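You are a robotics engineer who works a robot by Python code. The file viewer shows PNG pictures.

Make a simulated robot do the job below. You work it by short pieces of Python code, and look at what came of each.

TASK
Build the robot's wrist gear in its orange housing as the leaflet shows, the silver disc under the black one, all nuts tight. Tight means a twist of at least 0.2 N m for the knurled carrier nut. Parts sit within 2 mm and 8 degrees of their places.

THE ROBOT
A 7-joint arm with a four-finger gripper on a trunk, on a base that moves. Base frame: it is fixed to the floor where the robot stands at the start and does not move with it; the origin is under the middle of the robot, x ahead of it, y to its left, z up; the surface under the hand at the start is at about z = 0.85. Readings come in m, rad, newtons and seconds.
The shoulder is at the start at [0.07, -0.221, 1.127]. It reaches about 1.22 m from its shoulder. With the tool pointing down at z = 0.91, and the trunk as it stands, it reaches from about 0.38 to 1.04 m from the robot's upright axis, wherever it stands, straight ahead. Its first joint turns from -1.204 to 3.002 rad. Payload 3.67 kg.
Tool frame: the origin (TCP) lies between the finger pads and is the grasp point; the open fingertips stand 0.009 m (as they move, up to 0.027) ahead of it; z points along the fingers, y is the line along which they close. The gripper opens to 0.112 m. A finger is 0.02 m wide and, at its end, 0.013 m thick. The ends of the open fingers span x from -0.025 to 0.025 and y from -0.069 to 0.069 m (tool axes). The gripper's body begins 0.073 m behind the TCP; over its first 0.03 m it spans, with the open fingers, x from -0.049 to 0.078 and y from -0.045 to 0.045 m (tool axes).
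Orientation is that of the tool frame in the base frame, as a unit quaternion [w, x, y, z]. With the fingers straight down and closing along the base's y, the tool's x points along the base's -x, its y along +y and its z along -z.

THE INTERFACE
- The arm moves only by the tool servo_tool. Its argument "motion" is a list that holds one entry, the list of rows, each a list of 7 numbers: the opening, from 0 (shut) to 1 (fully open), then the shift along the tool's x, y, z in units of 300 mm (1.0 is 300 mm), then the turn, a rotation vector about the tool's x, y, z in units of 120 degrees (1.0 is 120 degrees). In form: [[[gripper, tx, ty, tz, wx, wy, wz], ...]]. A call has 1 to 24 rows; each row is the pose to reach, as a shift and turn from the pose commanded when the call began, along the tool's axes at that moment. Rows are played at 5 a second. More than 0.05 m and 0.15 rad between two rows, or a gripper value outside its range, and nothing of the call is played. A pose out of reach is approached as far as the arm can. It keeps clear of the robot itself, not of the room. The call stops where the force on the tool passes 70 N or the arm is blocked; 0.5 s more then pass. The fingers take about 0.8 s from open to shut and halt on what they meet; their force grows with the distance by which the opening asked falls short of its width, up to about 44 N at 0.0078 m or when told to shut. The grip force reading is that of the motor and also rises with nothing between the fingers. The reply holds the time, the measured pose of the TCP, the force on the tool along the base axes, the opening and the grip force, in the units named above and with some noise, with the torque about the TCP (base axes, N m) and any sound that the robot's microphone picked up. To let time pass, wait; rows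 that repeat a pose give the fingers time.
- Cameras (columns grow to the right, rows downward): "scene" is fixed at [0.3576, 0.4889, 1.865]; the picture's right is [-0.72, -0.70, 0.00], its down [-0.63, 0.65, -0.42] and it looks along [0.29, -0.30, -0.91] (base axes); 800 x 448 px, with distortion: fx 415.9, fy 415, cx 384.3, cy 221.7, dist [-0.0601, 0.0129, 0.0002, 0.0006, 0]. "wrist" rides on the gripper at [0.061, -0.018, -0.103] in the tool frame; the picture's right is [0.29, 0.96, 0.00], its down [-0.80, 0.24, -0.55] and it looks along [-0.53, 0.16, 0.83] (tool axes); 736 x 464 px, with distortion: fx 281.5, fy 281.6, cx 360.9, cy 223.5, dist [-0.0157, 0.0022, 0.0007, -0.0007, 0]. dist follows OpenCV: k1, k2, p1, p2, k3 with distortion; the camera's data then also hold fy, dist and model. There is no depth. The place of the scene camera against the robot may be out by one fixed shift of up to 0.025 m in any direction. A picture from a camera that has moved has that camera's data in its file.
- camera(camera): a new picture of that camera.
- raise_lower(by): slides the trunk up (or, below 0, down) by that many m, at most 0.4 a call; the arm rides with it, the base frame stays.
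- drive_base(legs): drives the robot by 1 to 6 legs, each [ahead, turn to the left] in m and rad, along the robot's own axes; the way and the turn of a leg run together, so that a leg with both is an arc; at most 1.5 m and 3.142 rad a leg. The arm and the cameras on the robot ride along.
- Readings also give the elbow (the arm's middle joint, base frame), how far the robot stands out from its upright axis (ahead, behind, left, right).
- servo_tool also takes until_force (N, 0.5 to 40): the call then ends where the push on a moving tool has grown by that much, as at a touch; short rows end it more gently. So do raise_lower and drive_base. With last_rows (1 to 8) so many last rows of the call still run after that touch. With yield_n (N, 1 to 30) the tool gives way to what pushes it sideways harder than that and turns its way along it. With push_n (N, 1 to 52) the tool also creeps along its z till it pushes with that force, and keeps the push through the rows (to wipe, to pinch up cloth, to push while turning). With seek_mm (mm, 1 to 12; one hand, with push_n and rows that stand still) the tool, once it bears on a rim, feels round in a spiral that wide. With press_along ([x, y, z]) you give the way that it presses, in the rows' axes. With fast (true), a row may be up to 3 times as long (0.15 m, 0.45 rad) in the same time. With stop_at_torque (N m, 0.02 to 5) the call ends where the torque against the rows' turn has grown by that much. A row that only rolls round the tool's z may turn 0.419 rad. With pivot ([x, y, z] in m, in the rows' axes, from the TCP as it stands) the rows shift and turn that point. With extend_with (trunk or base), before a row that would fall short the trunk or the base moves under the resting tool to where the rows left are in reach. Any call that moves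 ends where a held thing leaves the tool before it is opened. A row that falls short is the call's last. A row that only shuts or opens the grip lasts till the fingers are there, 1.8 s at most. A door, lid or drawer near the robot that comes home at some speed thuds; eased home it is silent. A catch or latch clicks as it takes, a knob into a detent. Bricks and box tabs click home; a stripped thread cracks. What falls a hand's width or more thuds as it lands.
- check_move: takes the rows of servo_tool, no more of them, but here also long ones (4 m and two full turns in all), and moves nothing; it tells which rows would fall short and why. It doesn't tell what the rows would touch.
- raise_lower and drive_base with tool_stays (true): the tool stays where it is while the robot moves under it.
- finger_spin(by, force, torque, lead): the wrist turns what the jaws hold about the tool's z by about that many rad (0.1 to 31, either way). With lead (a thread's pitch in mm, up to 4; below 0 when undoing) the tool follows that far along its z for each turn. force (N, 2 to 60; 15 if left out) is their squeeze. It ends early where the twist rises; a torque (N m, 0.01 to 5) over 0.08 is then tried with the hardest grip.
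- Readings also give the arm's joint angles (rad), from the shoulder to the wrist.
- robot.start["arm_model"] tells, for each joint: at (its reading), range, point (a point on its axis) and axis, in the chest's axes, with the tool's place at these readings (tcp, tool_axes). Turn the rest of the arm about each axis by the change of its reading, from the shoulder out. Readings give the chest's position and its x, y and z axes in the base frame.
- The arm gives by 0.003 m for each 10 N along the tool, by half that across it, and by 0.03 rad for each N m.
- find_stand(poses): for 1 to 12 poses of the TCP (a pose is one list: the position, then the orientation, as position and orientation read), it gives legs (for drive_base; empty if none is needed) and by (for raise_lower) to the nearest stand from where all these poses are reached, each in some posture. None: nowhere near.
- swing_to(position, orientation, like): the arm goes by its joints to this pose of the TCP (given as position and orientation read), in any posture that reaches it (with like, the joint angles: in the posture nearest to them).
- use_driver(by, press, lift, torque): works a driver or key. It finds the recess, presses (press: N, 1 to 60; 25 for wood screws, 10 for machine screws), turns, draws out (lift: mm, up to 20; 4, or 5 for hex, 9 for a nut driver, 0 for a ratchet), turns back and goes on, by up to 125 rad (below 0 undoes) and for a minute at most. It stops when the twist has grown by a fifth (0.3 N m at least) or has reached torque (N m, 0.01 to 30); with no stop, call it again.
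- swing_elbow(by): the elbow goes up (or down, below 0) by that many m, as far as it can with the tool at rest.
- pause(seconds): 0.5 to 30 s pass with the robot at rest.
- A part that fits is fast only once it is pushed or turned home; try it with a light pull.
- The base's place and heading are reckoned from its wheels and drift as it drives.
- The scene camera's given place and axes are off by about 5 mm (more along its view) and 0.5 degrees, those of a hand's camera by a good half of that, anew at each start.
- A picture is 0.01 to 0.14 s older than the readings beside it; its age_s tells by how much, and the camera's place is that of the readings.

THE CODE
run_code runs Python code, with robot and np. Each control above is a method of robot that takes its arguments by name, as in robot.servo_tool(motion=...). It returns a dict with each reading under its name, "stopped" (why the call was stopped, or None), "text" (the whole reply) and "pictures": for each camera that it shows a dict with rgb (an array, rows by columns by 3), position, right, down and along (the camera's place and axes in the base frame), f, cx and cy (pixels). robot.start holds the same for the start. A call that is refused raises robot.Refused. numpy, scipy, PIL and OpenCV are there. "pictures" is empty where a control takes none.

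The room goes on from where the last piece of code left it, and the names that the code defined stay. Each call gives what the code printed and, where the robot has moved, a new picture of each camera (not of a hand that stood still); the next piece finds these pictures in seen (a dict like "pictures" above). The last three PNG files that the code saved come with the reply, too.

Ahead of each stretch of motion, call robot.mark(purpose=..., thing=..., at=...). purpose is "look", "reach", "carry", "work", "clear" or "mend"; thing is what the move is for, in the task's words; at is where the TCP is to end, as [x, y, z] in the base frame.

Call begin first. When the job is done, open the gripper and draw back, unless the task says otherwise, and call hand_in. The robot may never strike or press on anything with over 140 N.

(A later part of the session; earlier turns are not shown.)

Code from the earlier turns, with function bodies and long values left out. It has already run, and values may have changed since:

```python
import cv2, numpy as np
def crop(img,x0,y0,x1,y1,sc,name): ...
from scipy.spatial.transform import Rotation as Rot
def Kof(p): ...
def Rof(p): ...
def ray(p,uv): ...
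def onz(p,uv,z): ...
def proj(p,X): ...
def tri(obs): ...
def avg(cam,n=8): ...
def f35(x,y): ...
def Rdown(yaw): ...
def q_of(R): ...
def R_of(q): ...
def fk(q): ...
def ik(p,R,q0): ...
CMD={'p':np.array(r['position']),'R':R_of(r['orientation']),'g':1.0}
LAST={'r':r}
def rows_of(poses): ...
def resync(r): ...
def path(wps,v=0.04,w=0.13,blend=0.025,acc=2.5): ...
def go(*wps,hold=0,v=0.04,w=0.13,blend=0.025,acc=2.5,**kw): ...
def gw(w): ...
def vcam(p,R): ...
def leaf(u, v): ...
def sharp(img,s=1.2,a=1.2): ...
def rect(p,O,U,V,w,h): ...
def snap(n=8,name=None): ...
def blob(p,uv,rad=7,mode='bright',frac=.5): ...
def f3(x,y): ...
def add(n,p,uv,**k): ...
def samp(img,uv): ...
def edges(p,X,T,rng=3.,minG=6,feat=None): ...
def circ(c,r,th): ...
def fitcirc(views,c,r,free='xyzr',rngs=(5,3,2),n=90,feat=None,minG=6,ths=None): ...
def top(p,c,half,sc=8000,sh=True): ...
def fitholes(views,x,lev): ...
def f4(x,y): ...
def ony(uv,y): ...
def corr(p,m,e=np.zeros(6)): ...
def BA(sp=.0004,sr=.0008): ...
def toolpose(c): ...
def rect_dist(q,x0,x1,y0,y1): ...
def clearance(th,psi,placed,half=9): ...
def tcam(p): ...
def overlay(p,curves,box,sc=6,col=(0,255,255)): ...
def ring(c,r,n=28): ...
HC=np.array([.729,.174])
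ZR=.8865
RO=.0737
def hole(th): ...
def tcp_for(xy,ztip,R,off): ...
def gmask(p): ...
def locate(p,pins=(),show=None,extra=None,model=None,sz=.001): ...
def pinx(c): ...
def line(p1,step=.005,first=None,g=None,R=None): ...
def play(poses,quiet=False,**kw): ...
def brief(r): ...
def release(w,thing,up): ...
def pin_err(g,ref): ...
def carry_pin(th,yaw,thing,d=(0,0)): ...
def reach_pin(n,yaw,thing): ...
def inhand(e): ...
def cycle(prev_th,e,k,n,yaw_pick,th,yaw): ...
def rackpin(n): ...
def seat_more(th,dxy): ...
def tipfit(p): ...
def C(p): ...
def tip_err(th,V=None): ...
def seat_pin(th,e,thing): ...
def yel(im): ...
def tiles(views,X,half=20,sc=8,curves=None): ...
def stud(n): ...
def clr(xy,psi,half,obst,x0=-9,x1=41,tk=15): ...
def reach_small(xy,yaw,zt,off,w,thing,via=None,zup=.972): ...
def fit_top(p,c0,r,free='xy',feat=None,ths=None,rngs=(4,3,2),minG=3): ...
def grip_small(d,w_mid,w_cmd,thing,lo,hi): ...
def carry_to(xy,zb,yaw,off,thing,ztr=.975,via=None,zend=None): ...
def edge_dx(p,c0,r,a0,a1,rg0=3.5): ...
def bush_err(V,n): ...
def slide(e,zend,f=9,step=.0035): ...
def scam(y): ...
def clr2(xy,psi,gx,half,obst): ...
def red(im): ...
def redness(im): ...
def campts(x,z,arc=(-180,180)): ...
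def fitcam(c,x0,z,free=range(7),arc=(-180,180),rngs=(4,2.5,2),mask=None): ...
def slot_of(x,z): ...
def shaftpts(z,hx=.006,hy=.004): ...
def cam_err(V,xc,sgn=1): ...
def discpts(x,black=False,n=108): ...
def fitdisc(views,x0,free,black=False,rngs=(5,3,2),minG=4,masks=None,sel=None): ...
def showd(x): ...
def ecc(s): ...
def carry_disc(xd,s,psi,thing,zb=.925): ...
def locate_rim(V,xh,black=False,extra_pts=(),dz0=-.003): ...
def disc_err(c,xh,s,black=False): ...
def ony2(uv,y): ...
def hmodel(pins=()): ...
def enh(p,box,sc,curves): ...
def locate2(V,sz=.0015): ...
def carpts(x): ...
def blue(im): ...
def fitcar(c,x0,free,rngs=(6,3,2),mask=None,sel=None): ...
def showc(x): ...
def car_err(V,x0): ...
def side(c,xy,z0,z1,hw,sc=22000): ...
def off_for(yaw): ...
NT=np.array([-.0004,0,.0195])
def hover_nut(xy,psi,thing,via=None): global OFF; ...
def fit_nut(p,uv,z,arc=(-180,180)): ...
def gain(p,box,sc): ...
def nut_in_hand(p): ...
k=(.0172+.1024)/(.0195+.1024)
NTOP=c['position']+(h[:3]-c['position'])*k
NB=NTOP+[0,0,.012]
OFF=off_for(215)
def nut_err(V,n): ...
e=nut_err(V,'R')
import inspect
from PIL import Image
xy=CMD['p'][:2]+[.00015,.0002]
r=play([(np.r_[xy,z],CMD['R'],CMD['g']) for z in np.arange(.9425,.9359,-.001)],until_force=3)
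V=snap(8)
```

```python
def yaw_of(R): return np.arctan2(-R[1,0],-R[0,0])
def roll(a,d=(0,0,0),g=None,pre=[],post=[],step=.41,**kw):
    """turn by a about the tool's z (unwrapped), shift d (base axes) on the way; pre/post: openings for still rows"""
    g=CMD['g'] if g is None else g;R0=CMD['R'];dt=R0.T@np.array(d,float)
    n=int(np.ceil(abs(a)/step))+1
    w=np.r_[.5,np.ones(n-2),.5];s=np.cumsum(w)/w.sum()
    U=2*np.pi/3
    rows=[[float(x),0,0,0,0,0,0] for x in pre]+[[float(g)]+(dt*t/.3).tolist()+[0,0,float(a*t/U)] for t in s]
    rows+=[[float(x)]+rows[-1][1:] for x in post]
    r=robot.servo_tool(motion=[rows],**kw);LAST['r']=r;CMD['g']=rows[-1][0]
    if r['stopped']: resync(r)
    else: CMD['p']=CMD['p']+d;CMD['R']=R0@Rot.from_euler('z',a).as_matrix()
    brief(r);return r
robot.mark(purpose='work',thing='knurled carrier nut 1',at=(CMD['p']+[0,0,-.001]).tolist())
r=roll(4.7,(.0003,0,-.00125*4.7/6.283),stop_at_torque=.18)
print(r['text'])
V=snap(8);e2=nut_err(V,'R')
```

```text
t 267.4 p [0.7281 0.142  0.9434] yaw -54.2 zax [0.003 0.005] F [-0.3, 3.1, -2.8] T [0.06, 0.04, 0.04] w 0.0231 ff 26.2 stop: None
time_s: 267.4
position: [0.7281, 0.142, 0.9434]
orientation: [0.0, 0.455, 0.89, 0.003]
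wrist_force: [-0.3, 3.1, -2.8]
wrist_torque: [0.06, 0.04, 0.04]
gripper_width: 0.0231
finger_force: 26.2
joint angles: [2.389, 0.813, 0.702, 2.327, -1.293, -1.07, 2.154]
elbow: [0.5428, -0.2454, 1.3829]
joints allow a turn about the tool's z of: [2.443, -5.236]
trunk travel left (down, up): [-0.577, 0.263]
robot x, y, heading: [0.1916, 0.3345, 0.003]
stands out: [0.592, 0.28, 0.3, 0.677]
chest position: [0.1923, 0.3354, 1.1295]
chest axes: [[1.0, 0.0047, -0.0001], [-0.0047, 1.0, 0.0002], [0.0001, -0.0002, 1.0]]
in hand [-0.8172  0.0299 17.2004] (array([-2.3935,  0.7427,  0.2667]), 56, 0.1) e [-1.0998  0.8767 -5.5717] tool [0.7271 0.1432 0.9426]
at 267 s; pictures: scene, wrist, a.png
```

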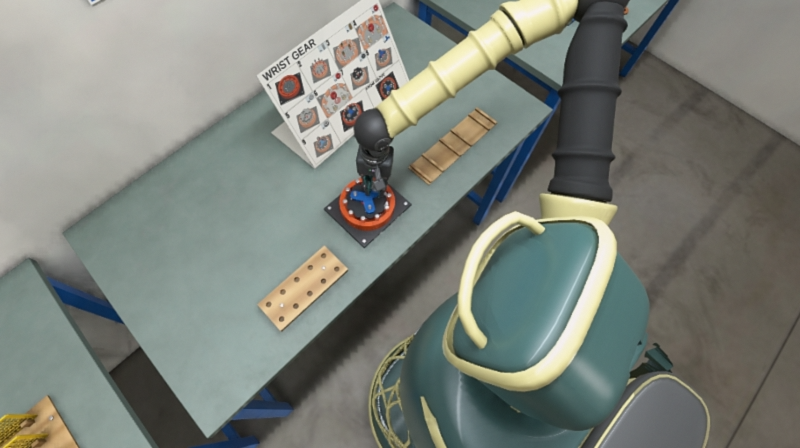

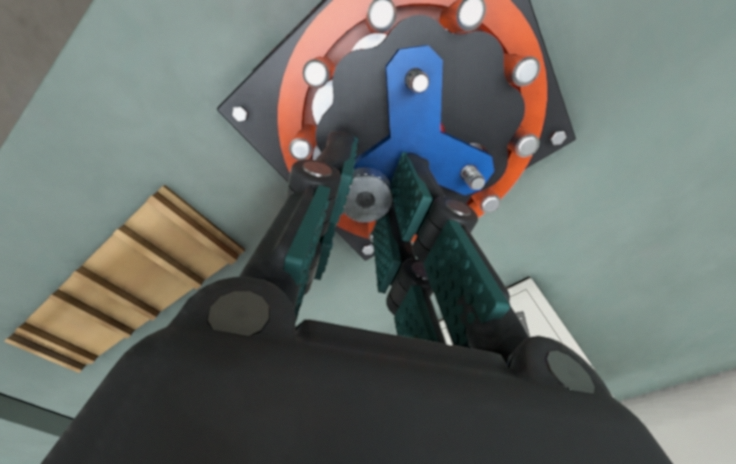

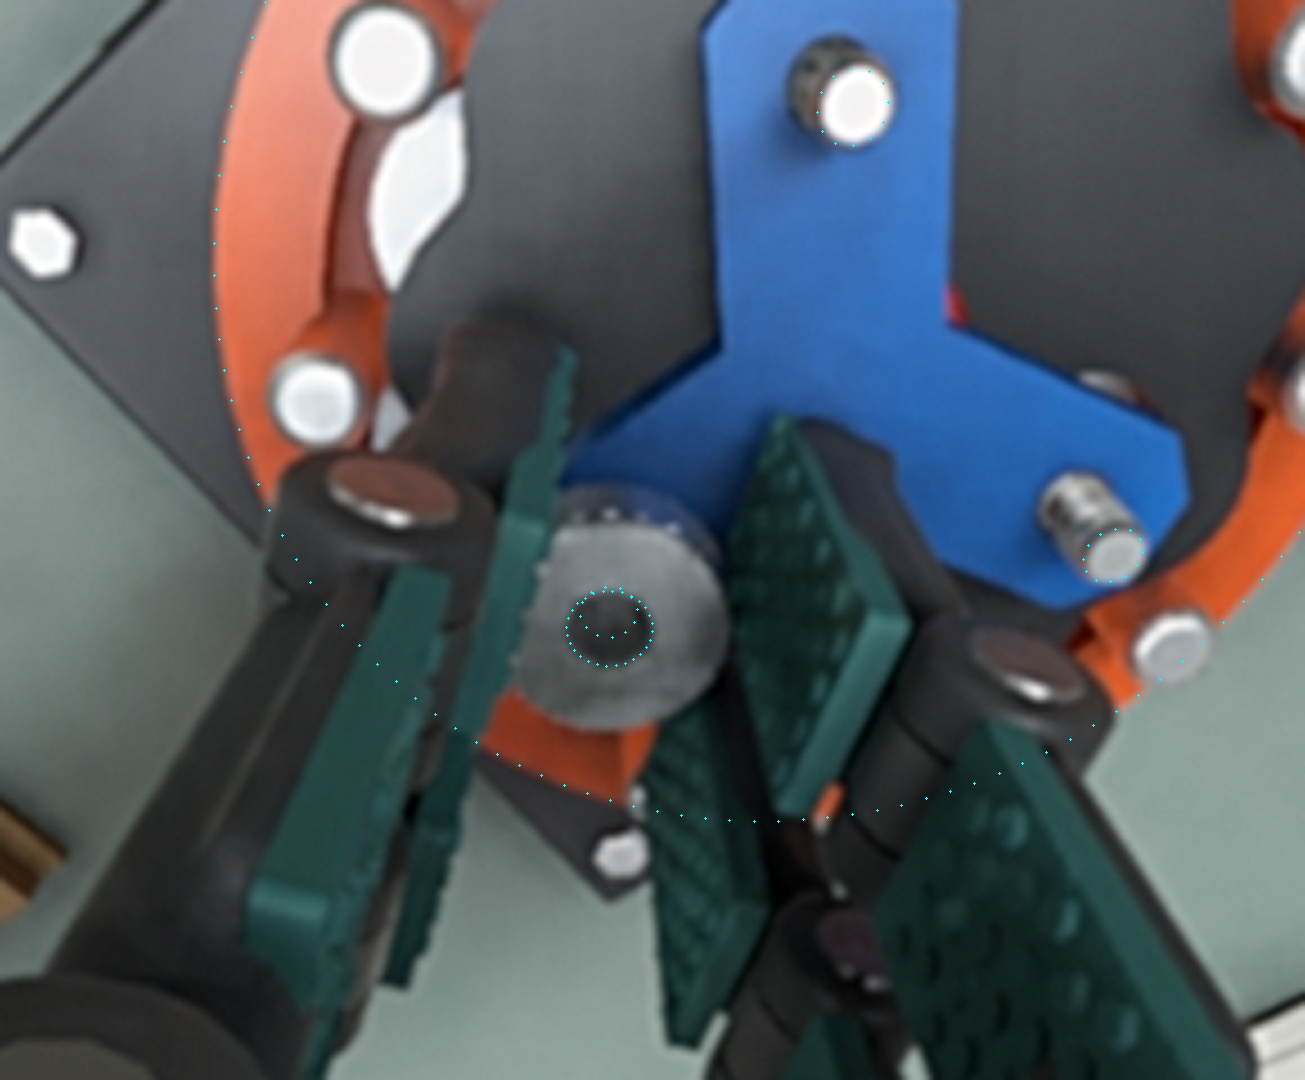

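```python
robot.mark(purpose='work',thing='knurled carrier nut 1',at=(CMD['p']+[0,0,-.004]).tolist())
r=roll(-3.2,(0,.0003,.0027),g=gw(.034),pre=[gw(.034)])
print(r['joint angles'])
r=robot.finger_spin(by=31,lead=1.25,torque=.3,force=15);LAST['r']=r
print(r['text'])
```

```text
t 270.5 p [0.7273 0.1402 0.9476] yaw 129.1 zax [-0.004  0.002] F [-0.2, 0.4, -0.4] T [-0.02, -0.01, 0.03] w 0.0336 ff 0.1 stop: None
[2.204, 0.927, 0.942, 2.323, -1.36, -1.257, -1.005]
time_s: 329.0
position: [0.7263, 0.142, 0.9419]
orientation: [-0.004, -0.229, 0.974, -0.001]
wrist_force: [-0.1, -0.4, -0.2]
mean force: [-0.03, 0.27, -0.29]
wrist_torque: [0.01, 0.03, -0.01]
gripper_width: 0.0345
finger_force: 0.0
joint angles: [2.569, 0.588, 0.449, 2.323, -1.115, -0.822, 0.623]
elbow: [0.5314, -0.1602, 1.482]
trunk travel left (down, up): [-0.577, 0.263]
robot x, y, heading: [0.1916, 0.3344, 0.003]
stands out: [0.599, 0.28, 0.3, 0.59]
chest position: [0.1913, 0.3353, 1.129]
chest axes: [[1.0, 0.0047, -0.0001], [-0.0047, 1.0, 0.0004], [0.0001, -0.0004, 1.0]]
fingers rolled: 17.506
strokes: 6
at 329 s; pictures: scene, wrist
```

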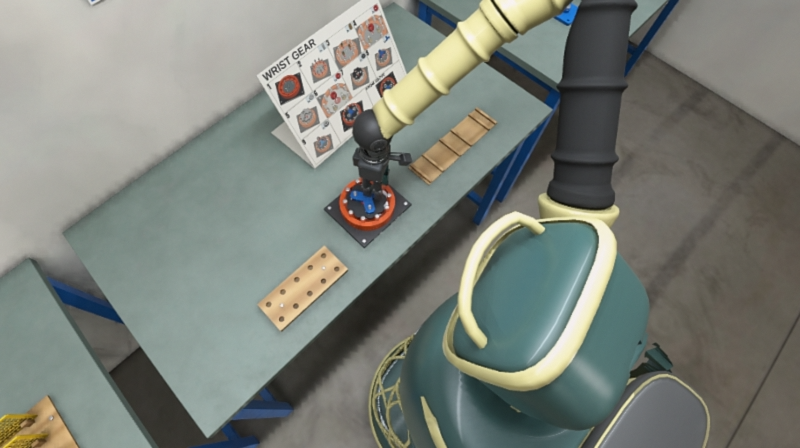

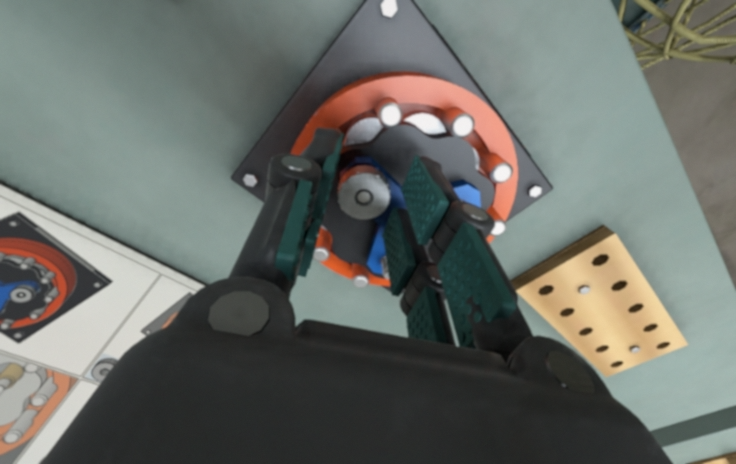

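```python
resync(r);CMD['g']=gw(.0345)
print(np.degrees(yaw_of(CMD['R'])))
V=snap(10)
def nut_h(V,n,z0=.921):
    c=locate2(V);tp,tR=toolpose(c)
    x,res,nn=fitcirc([c],np.r_[stud(n),z0],.013,free='xyr',rngs=(4,2.5,2),feat=lambda im:im[...,2],minG=4)
    h,res2,n2=fitcirc([c],x[:3],.0044,free='xyr',rngs=(2.5,2),feat=lambda im:im[...,2],minG=4,n=30)
    # height at which the line of sight meets the stud's axis
    out=[]
    for q in (x,h):
        d=q[:3]-c['position'];t=np.dot(stud(n)-c['position'][:2],d[:2])/np.dot(d[:2],d[:2]);P=c['position']+t*d;out.append((P[2].round(4),(P[:2]-stud(n)).round(4),round(q[3]*t,4)))
    print(c['fit'],'tool',tp,'axis-stud',((tp+tR@[-.0014,.0004,.02])[:2]-stud(n))*1000,'nut top',out,res,res2)
    Image.fromarray(overlay(c,[ring(x[:3],x[3],40),ring(h[:3],h[3],16),ring(np.r_[HC,ZR],RO,120)],(260,90,480,290),5.5)).save('a.png')
    return c,tp,tR
_=nut_h(V,'R')
```

```text
26.46133897876145
(array([-2.2521, -2.0871, -0.9019]), 83, 0.11) tool [0.7264 0.141  0.942 ] axis-stud [-1.4279  0.062 ] nut top [(np.float64(0.9195), array([-0.0001,  0.0001]), np.float64(0.013)), (np.float64(0.9194), array([-0.0002,  0.0002]), np.float64(0.0047))] 0.22008651684471747 0.06302334902788906
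at 329 s; pictures: a.png
```

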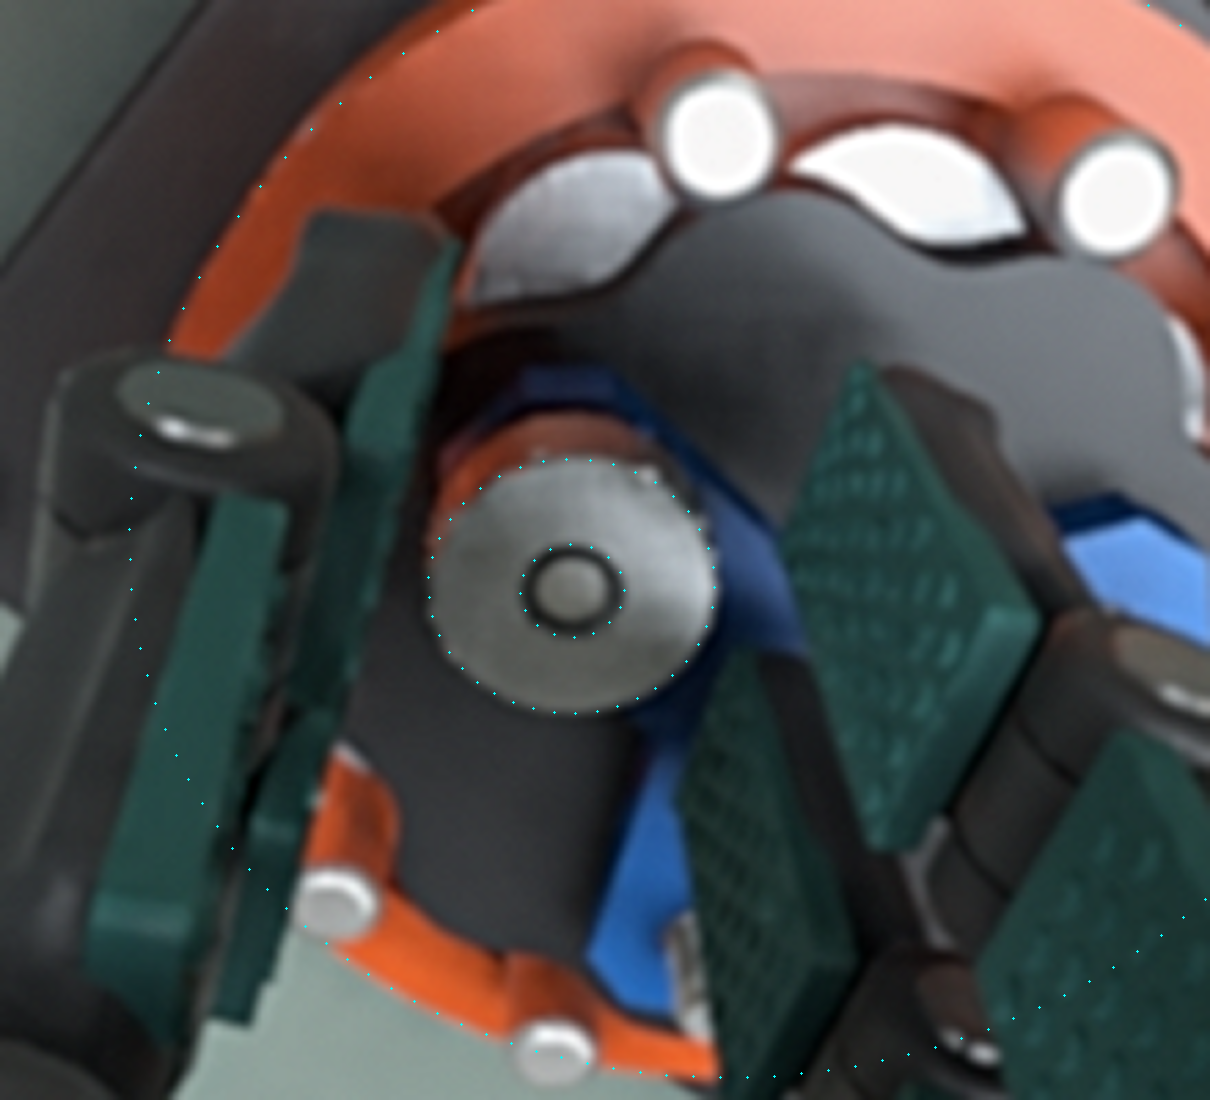

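```python
r=robot.finger_spin(by=20,lead=1.25,torque=.3,force=15);LAST['r']=r
print(r['text'])
resync(r);CMD['g']=gw(r['gripper_width'])
V=snap(10);_=nut_h(V,'R',.918)
```

```text
time_s: 342.7
position: [0.7272, 0.1412, 0.9421]
orientation: [0.001, 0.84, 0.543, 0.0]
wrist_force: [0.1, -0.1, 0.1]
mean force: [-0.01, -0.02, 0.1]
wrist_torque: [-0.01, -0.02, -0.01]
gripper_width: 0.0347
finger_force: 0.0
joint angles: [2.728, 0.009, 0.07, 2.327, -0.101, -0.403, 2.152]
elbow: [0.5076, 0.113, 1.59]
trunk travel left (down, up): [-0.577, 0.263]
robot x, y, heading: [0.1916, 0.3344, 0.003]
stands out: [0.593, 0.28, 0.3, 0.3]
chest position: [0.1913, 0.3355, 1.129]
chest axes: [[1.0, 0.0047, -0.0001], [-0.0047, 1.0, 0.0002], [0.0001, -0.0002, 1.0]]
fingers rolled: 2.723
strokes: 3
stopped: the twist at the wrist rose to the torque asked for
(array([-0.1669,  1.3716, -1.774 ]), 86, 0.11) tool [0.7294 0.1436 0.9413] axis-stud [0.4004 0.3434] nut top [(np.float64(0.919), array([ 0.0001, -0.    ]), np.float64(0.0129)), (np.float64(0.9193), array([ 0., -0.]), np.float64(0.0032))] 0.0990150196680313 0.0445098124652145
at 343 s; pictures: scene, wrist, a.png
```

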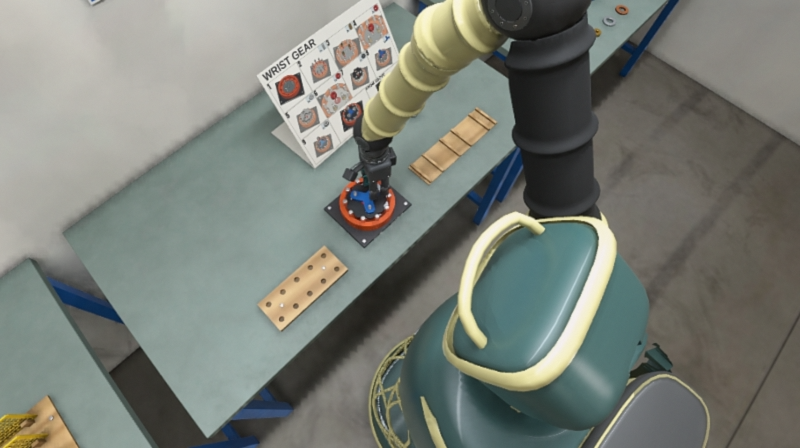

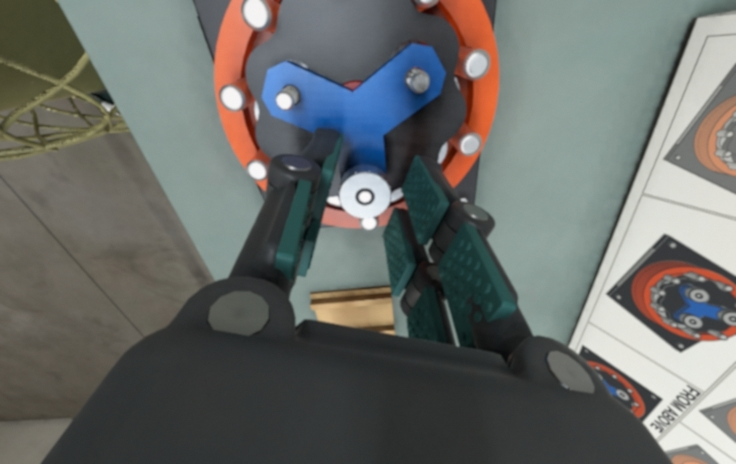

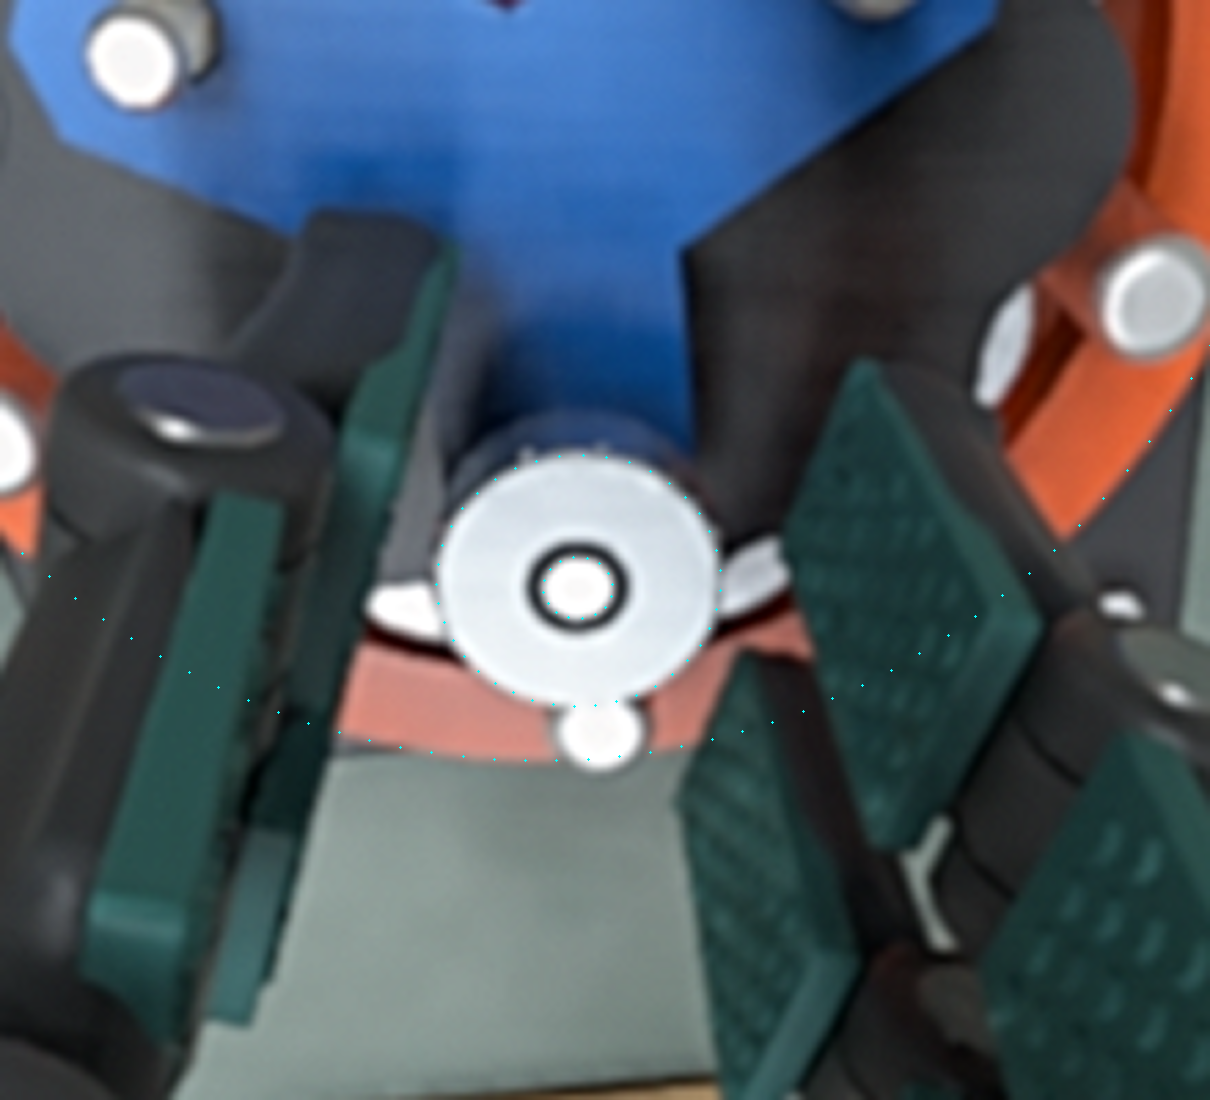

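```python
CMD['R']=CMD['R']
NT=np.array([-.0014,.0004,.0205])
R=Rdown(np.radians(45));t=np.r_[.855,-.145,.858]-R@NT-off_for(45)
wps=[(np.r_[CMD['p'][:2],.975],CMD['R'],CMD['g']),(np.r_[t[:2],.96],R,gw(.044)),(t+[0,0,.022],R,gw(.044))]
ck=robot.check_move(motion=[rows_of(wps)])['text'];print(ck)
if ck.startswith('every row'):
    g=hover_nut(np.array([.855,-.145]),45,'knurled carrier nut 2')
    print(LAST['r']['joint angles'],LAST['r']['elbow'])
    Image.fromarray(overlay(tcam(g),[ring(NT+[0,0,.022],.013,24)],(230,60,520,300),4.5)).save('a.png')
```

```text
every row is in reach
t 349.2 p [ 0.8531 -0.1456  0.8995] yaw 44.8 zax [ 0.001 -0.002] F [0.4, 0.2, 0.0] T [0.01, -0.01, -0.01] w 0.044 ff 0.0 stop: None
[2.559, 0.901, 0.169, 1.897, -1.127, -0.96, -0.333] [0.4756, -0.2872, 1.3873]
at 349 s; pictures: scene, wrist, a.png
```

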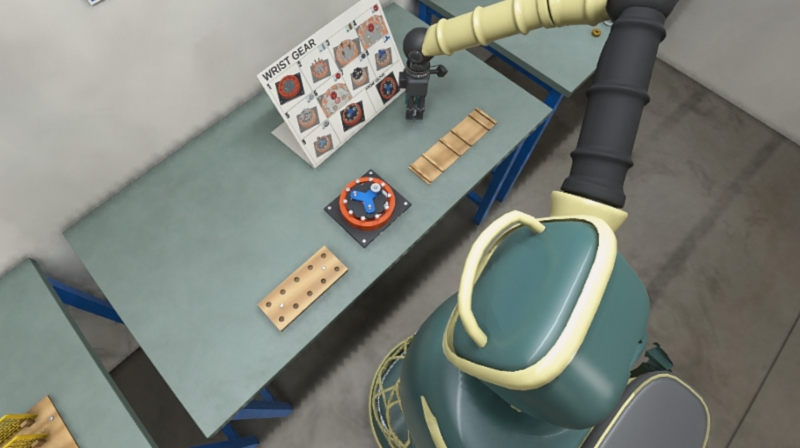

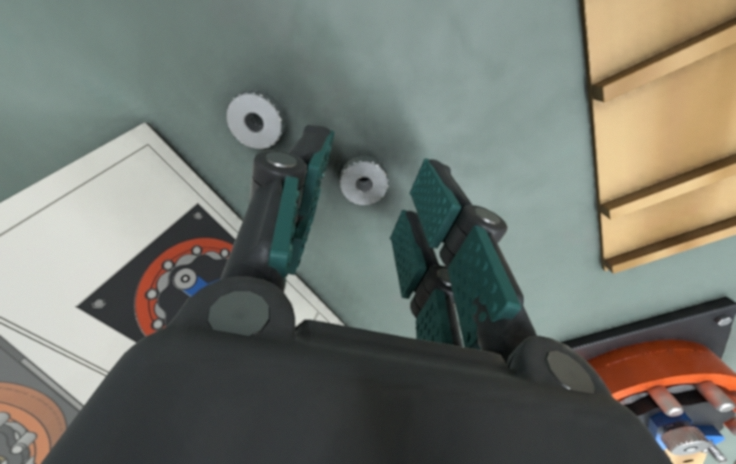

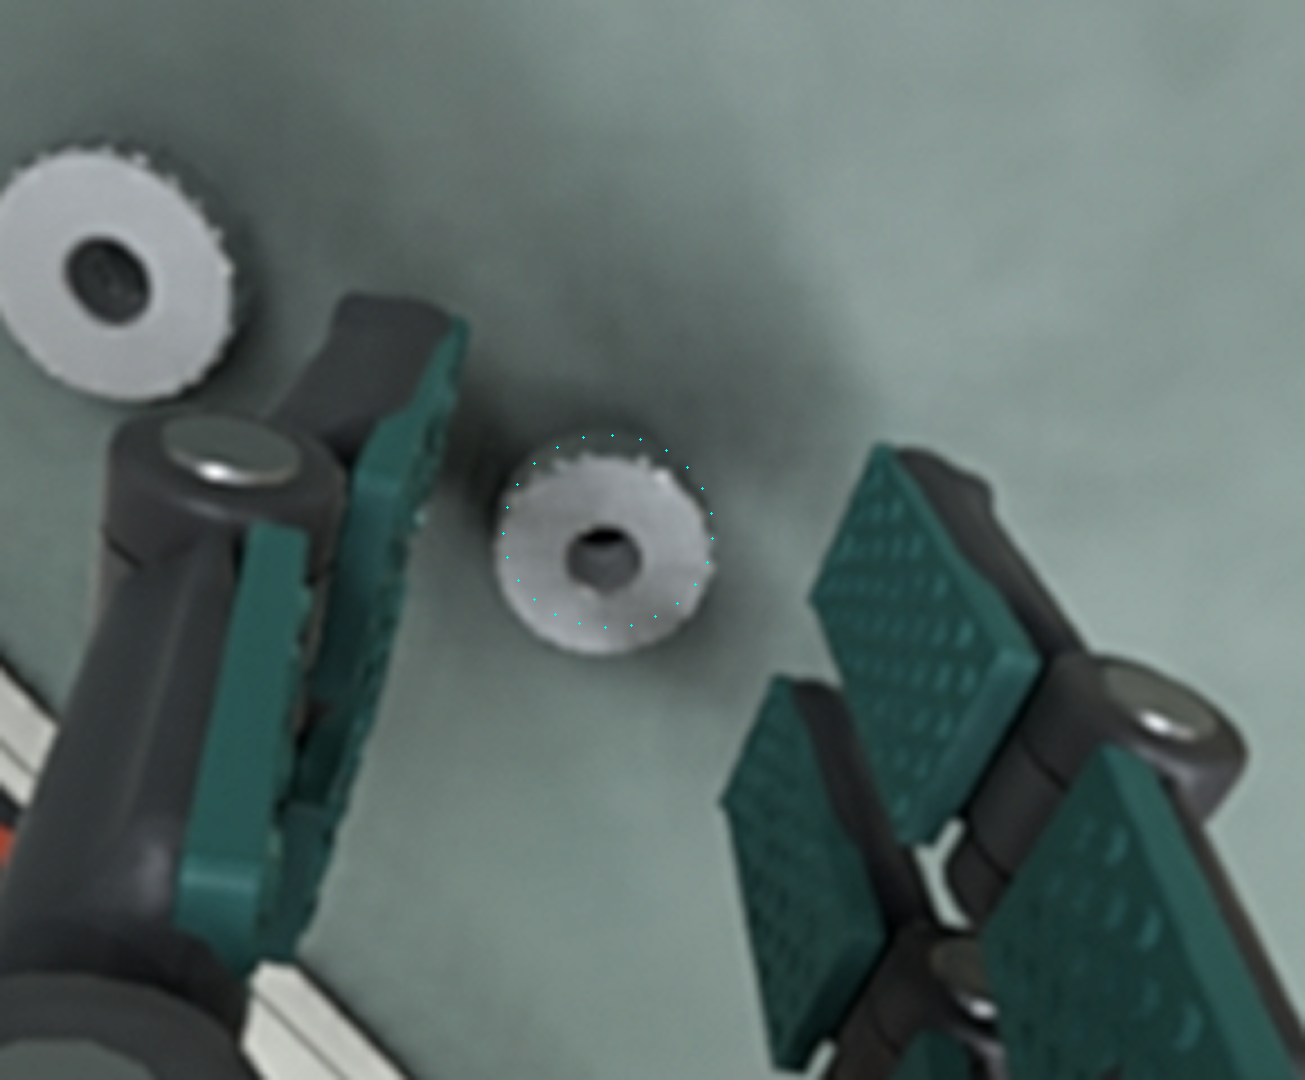

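```python
def nut_P(g,uv,z=.0415):
    x,h=fit_nut(g,uv,z);c=tcam(g)['position'];s=.013/x[3];s2=.0047/h[3]
    return c+(x[:3]-c)*s,c+(h[:3]-c)*s,s,s2
P2=nut_P(g,(364,183));P3=nut_P(g,(254,122))
for P in (P2,P3): print(P[0]*1000,P[1]*1000,P[2:], 'base(cmd)',CMD['p']+CMD['R']@P[0])
Image.fromarray(overlay(tcam(g),[ring(P[i],rr,30) for P in (P2,P3) for i,rr in ((0,.013),(1,.0047))],(210,80,420,230),6)).save('a.png')
```

```text
rim [-4.2706  0.5916 41.5    13.3766] 0.15 59 bore [-4.4247  0.7053 41.5     4.6884] 0.18
rim [ 12.5347 -61.4689  41.5     13.2994] 0.12 59 bore [ 12.5505 -61.6139  41.5      4.6418] 0.12
[-2.4127 -0.0079 37.4497] [-2.5624  0.1026 37.4497] (np.float64(0.9718495754506818), np.float64(1.0024771119662261)) base(cmd) [ 0.8555 -0.1436  0.8621]
[ 13.6423 -60.5511  38.2605] [ 13.6578 -60.6928  38.2605] (np.float64(0.9774848926854771), np.float64(1.0125346943411617)) base(cmd) [ 0.887  -0.1977  0.8612]
at 349 s; pictures: a.png
```

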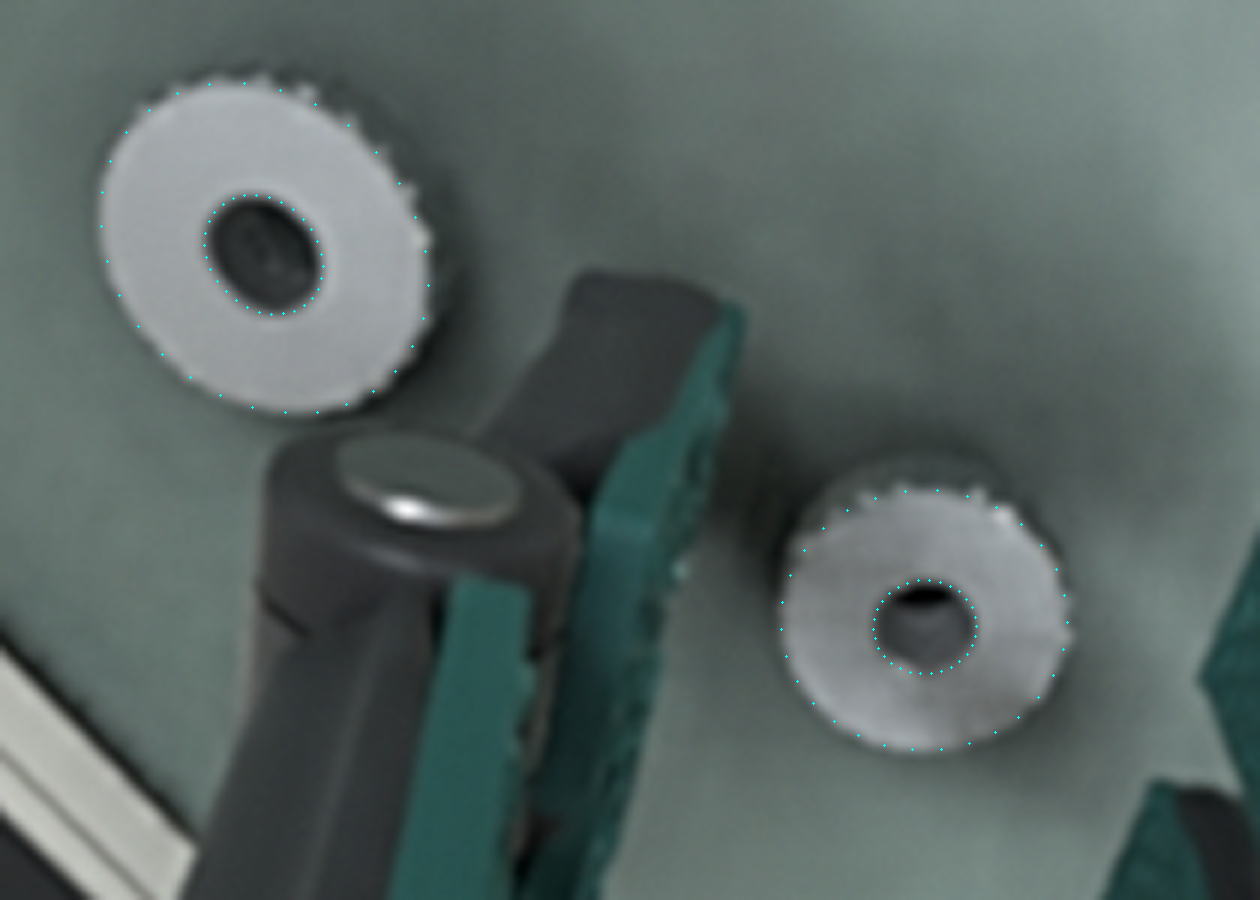

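```python
c=tcam(g)['position']
P=c+(P2[0]-c)*(.039-c[2])/(P2[0][2]-c[2]);N3=CMD['p']+CMD['R']@(c+(P3[0]-c)*(.039-c[2])/(P3[0][2]-c[2]))
t=CMD['p']+CMD['R']@(P-NT);print(P,t,N3)
r=go((t,None,gw(.038)),v=.012,acc=2)
r=play([(CMD['p'],CMD['R'],gw(.017))]*2)
V=snap(8);h=nut_in_hand(V);print(h*1000)
Image.fromarray(overlay(tcam(V),[ring(h[:3],h[3],20),ring(NT,.013,30)],(260,110,480,290),5.5)).save('a.png')
```

```text
[-0.0031  0.0002  0.039 ] [ 0.8552 -0.1442  0.881 ] [ 0.8873 -0.1977  0.8605]
t 350.3 p [ 0.8529 -0.1452  0.8807] yaw 44.8 zax [-0.002 -0.001] F [0.2, 0.2, 1.0] T [-0.01, -0.01, -0.01] w 0.0382 ff 0.1 stop: None
t 351.2 p [ 0.8534 -0.145   0.8805] yaw 44.8 zax [-0.002  0.004] F [-0.2, 0.6, 0.2] T [0.0, 0.0, 0.0] w 0.0232 ff 26.1 stop: None
    mean force: [0.19, 0.16, 0.03]
[-1.5416  0.2551 19.5     4.7912]
at 351 s; pictures: scene, wrist, a.png
```

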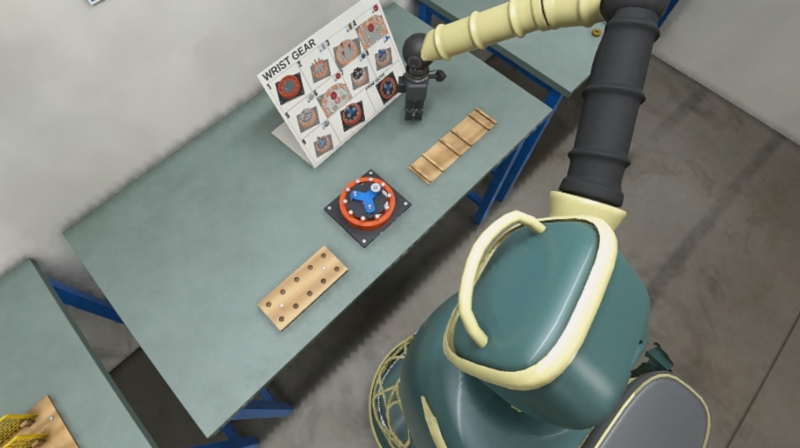

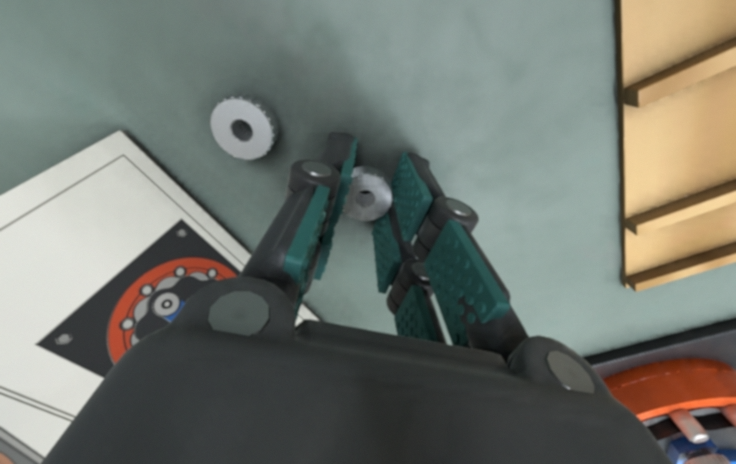

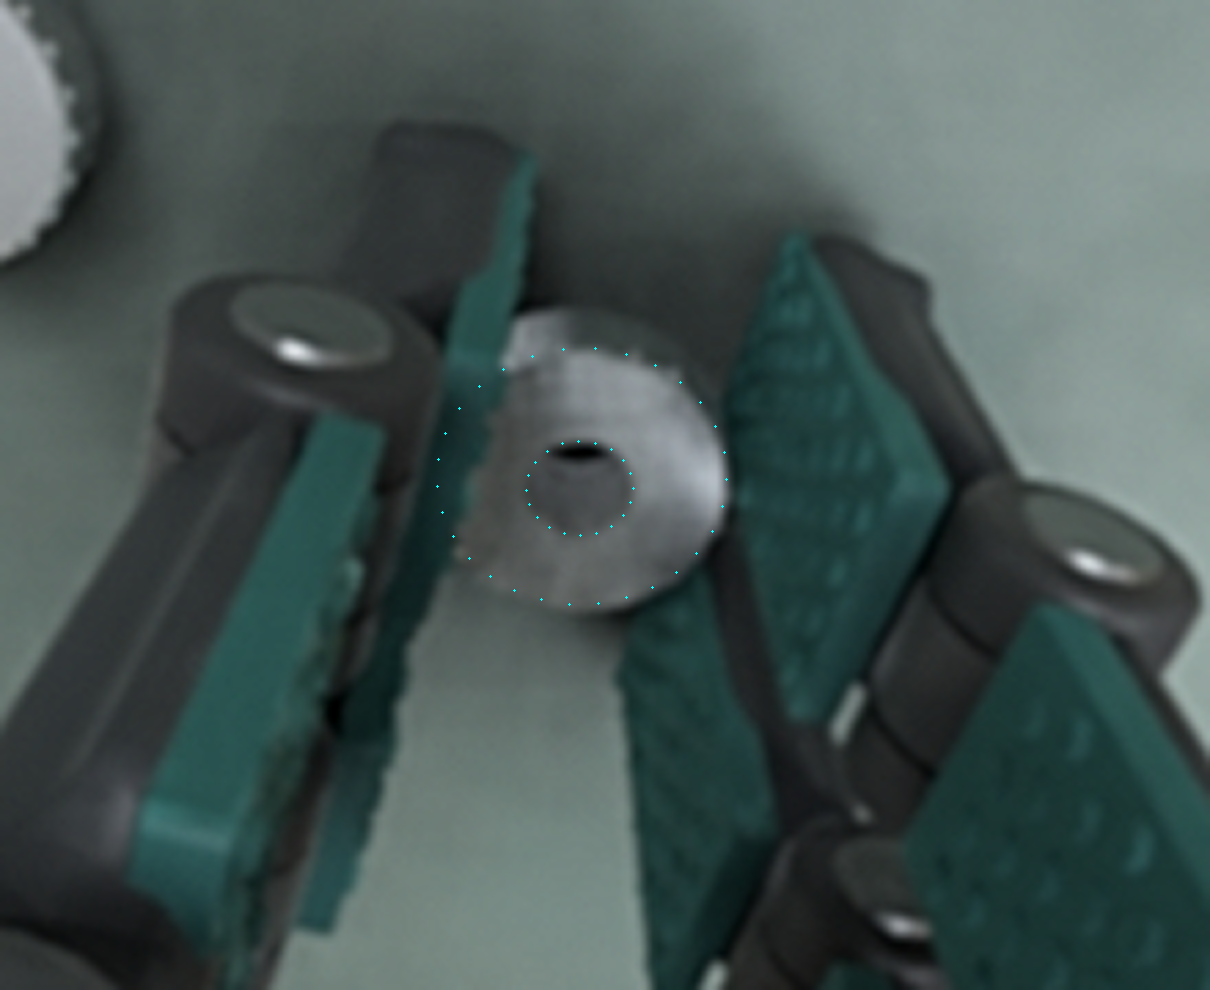

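```python
k=.998;NB=np.array([-.0014,.0004,.0313]);OFF=off_for(205)+[.0005,0,0]
V=carry_to(stud('F'),.9245,205,NB,'knurled carrier nut 2',ztr=.972,zend=.943)
print(LAST['r']['text'])
e=nut_err(V,'F')
```

```text
t 357.9 p [0.7553 0.1908 0.9545] yaw -155.2 zax [ 0.    -0.002] F [-0.6, -0.5, -0.6] T [-0.01, 0.02, -0.03] w 0.0232 ff 25.6 stop: None
time_s: 357.9
position: [0.7553, 0.1908, 0.9545]
orientation: [0.001, 0.977, 0.215, 0.0]
wrist_force: [-0.6, -0.5, -0.6]
wrist_torque: [-0.01, 0.02, -0.03]
gripper_width: 0.0232
finger_force: 25.6
joint angles: [2.335, 0.698, 0.782, 2.25, -1.236, -1.065, -2.337]
elbow: [0.5803, -0.1979, 1.3971]
joints allow a turn about the tool's z of: [6.109, -0.698]
trunk travel left (down, up): [-0.577, 0.263]
robot x, y, heading: [0.1916, 0.3344, 0.003]
stands out: [0.634, 0.28, 0.3, 0.631]
chest position: [0.1927, 0.3355, 1.1304]
chest axes: [[1.0, 0.0047, -0.0002], [-0.0047, 1.0, 0.0004], [0.0002, -0.0004, 1.0]]
in hand [-0.8519 -0.0255 19.2562] (array([ 0.1715,  0.5374, -2.1078]), 97, 0.08) e [0.5343 1.1126 3.4354] tool [0.7583 0.1914 0.9537]
at 358 s; pictures: scene, wrist, a.png
```

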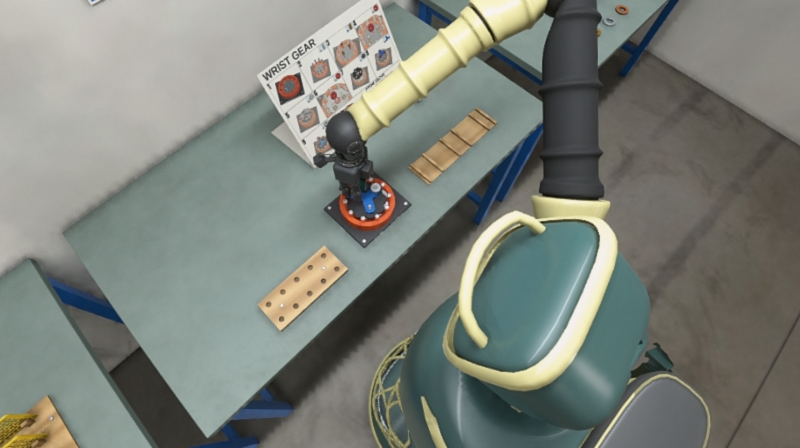

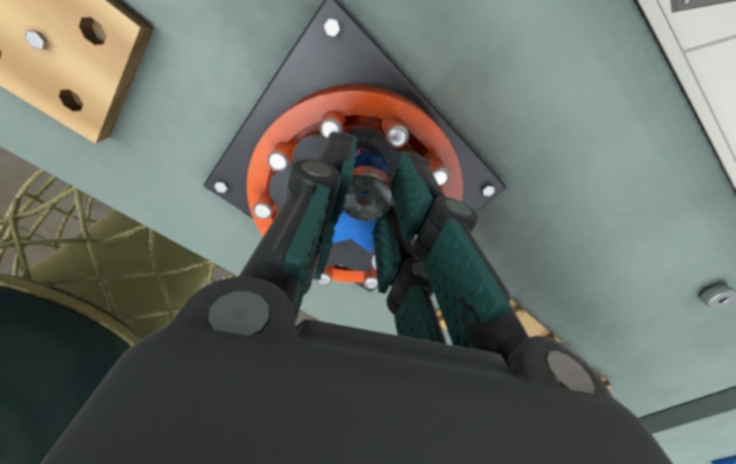

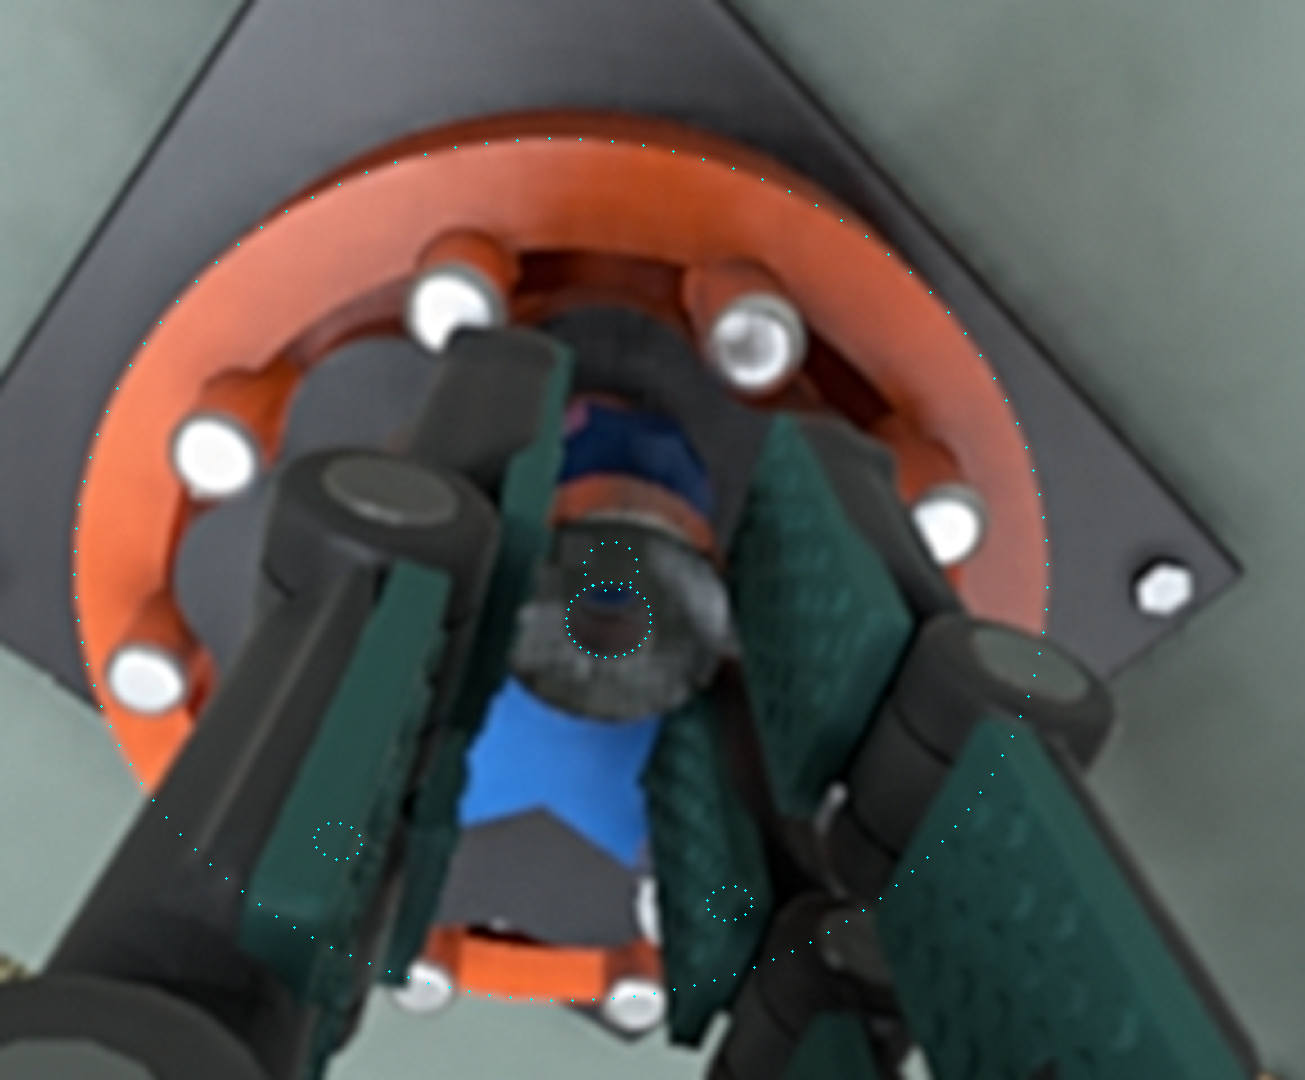

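```python
print(CMD['p'])
r=slide(np.array([0,.0004,0]),.9415,f=3.5,step=.002)
print(CMD['p'])
V=snap(8);e2=nut_err(V,'F')
```

```text
[0.7551 0.19   0.9548]
t 359.8 p [0.7562 0.1908 0.9446] yaw -155.2 zax [-0.001 -0.004] F [-1.5, 0.6, 0.0] T [0.0, 0.03, 0.03] w 0.0232 ff 25.6 stop: stopped in row 7: the force on the tool changed by as much as was aske
[0.7551 0.1896 0.9439]
in hand [-1.1948 -0.0948 19.2562] (array([ 0.2165,  0.4212, -1.0684]), 97, 0.06) e [ 0.2609  0.4439 -6.4253] tool [0.7583 0.1909 0.9438]
at 360 s; pictures: scene, wrist, a.png
```

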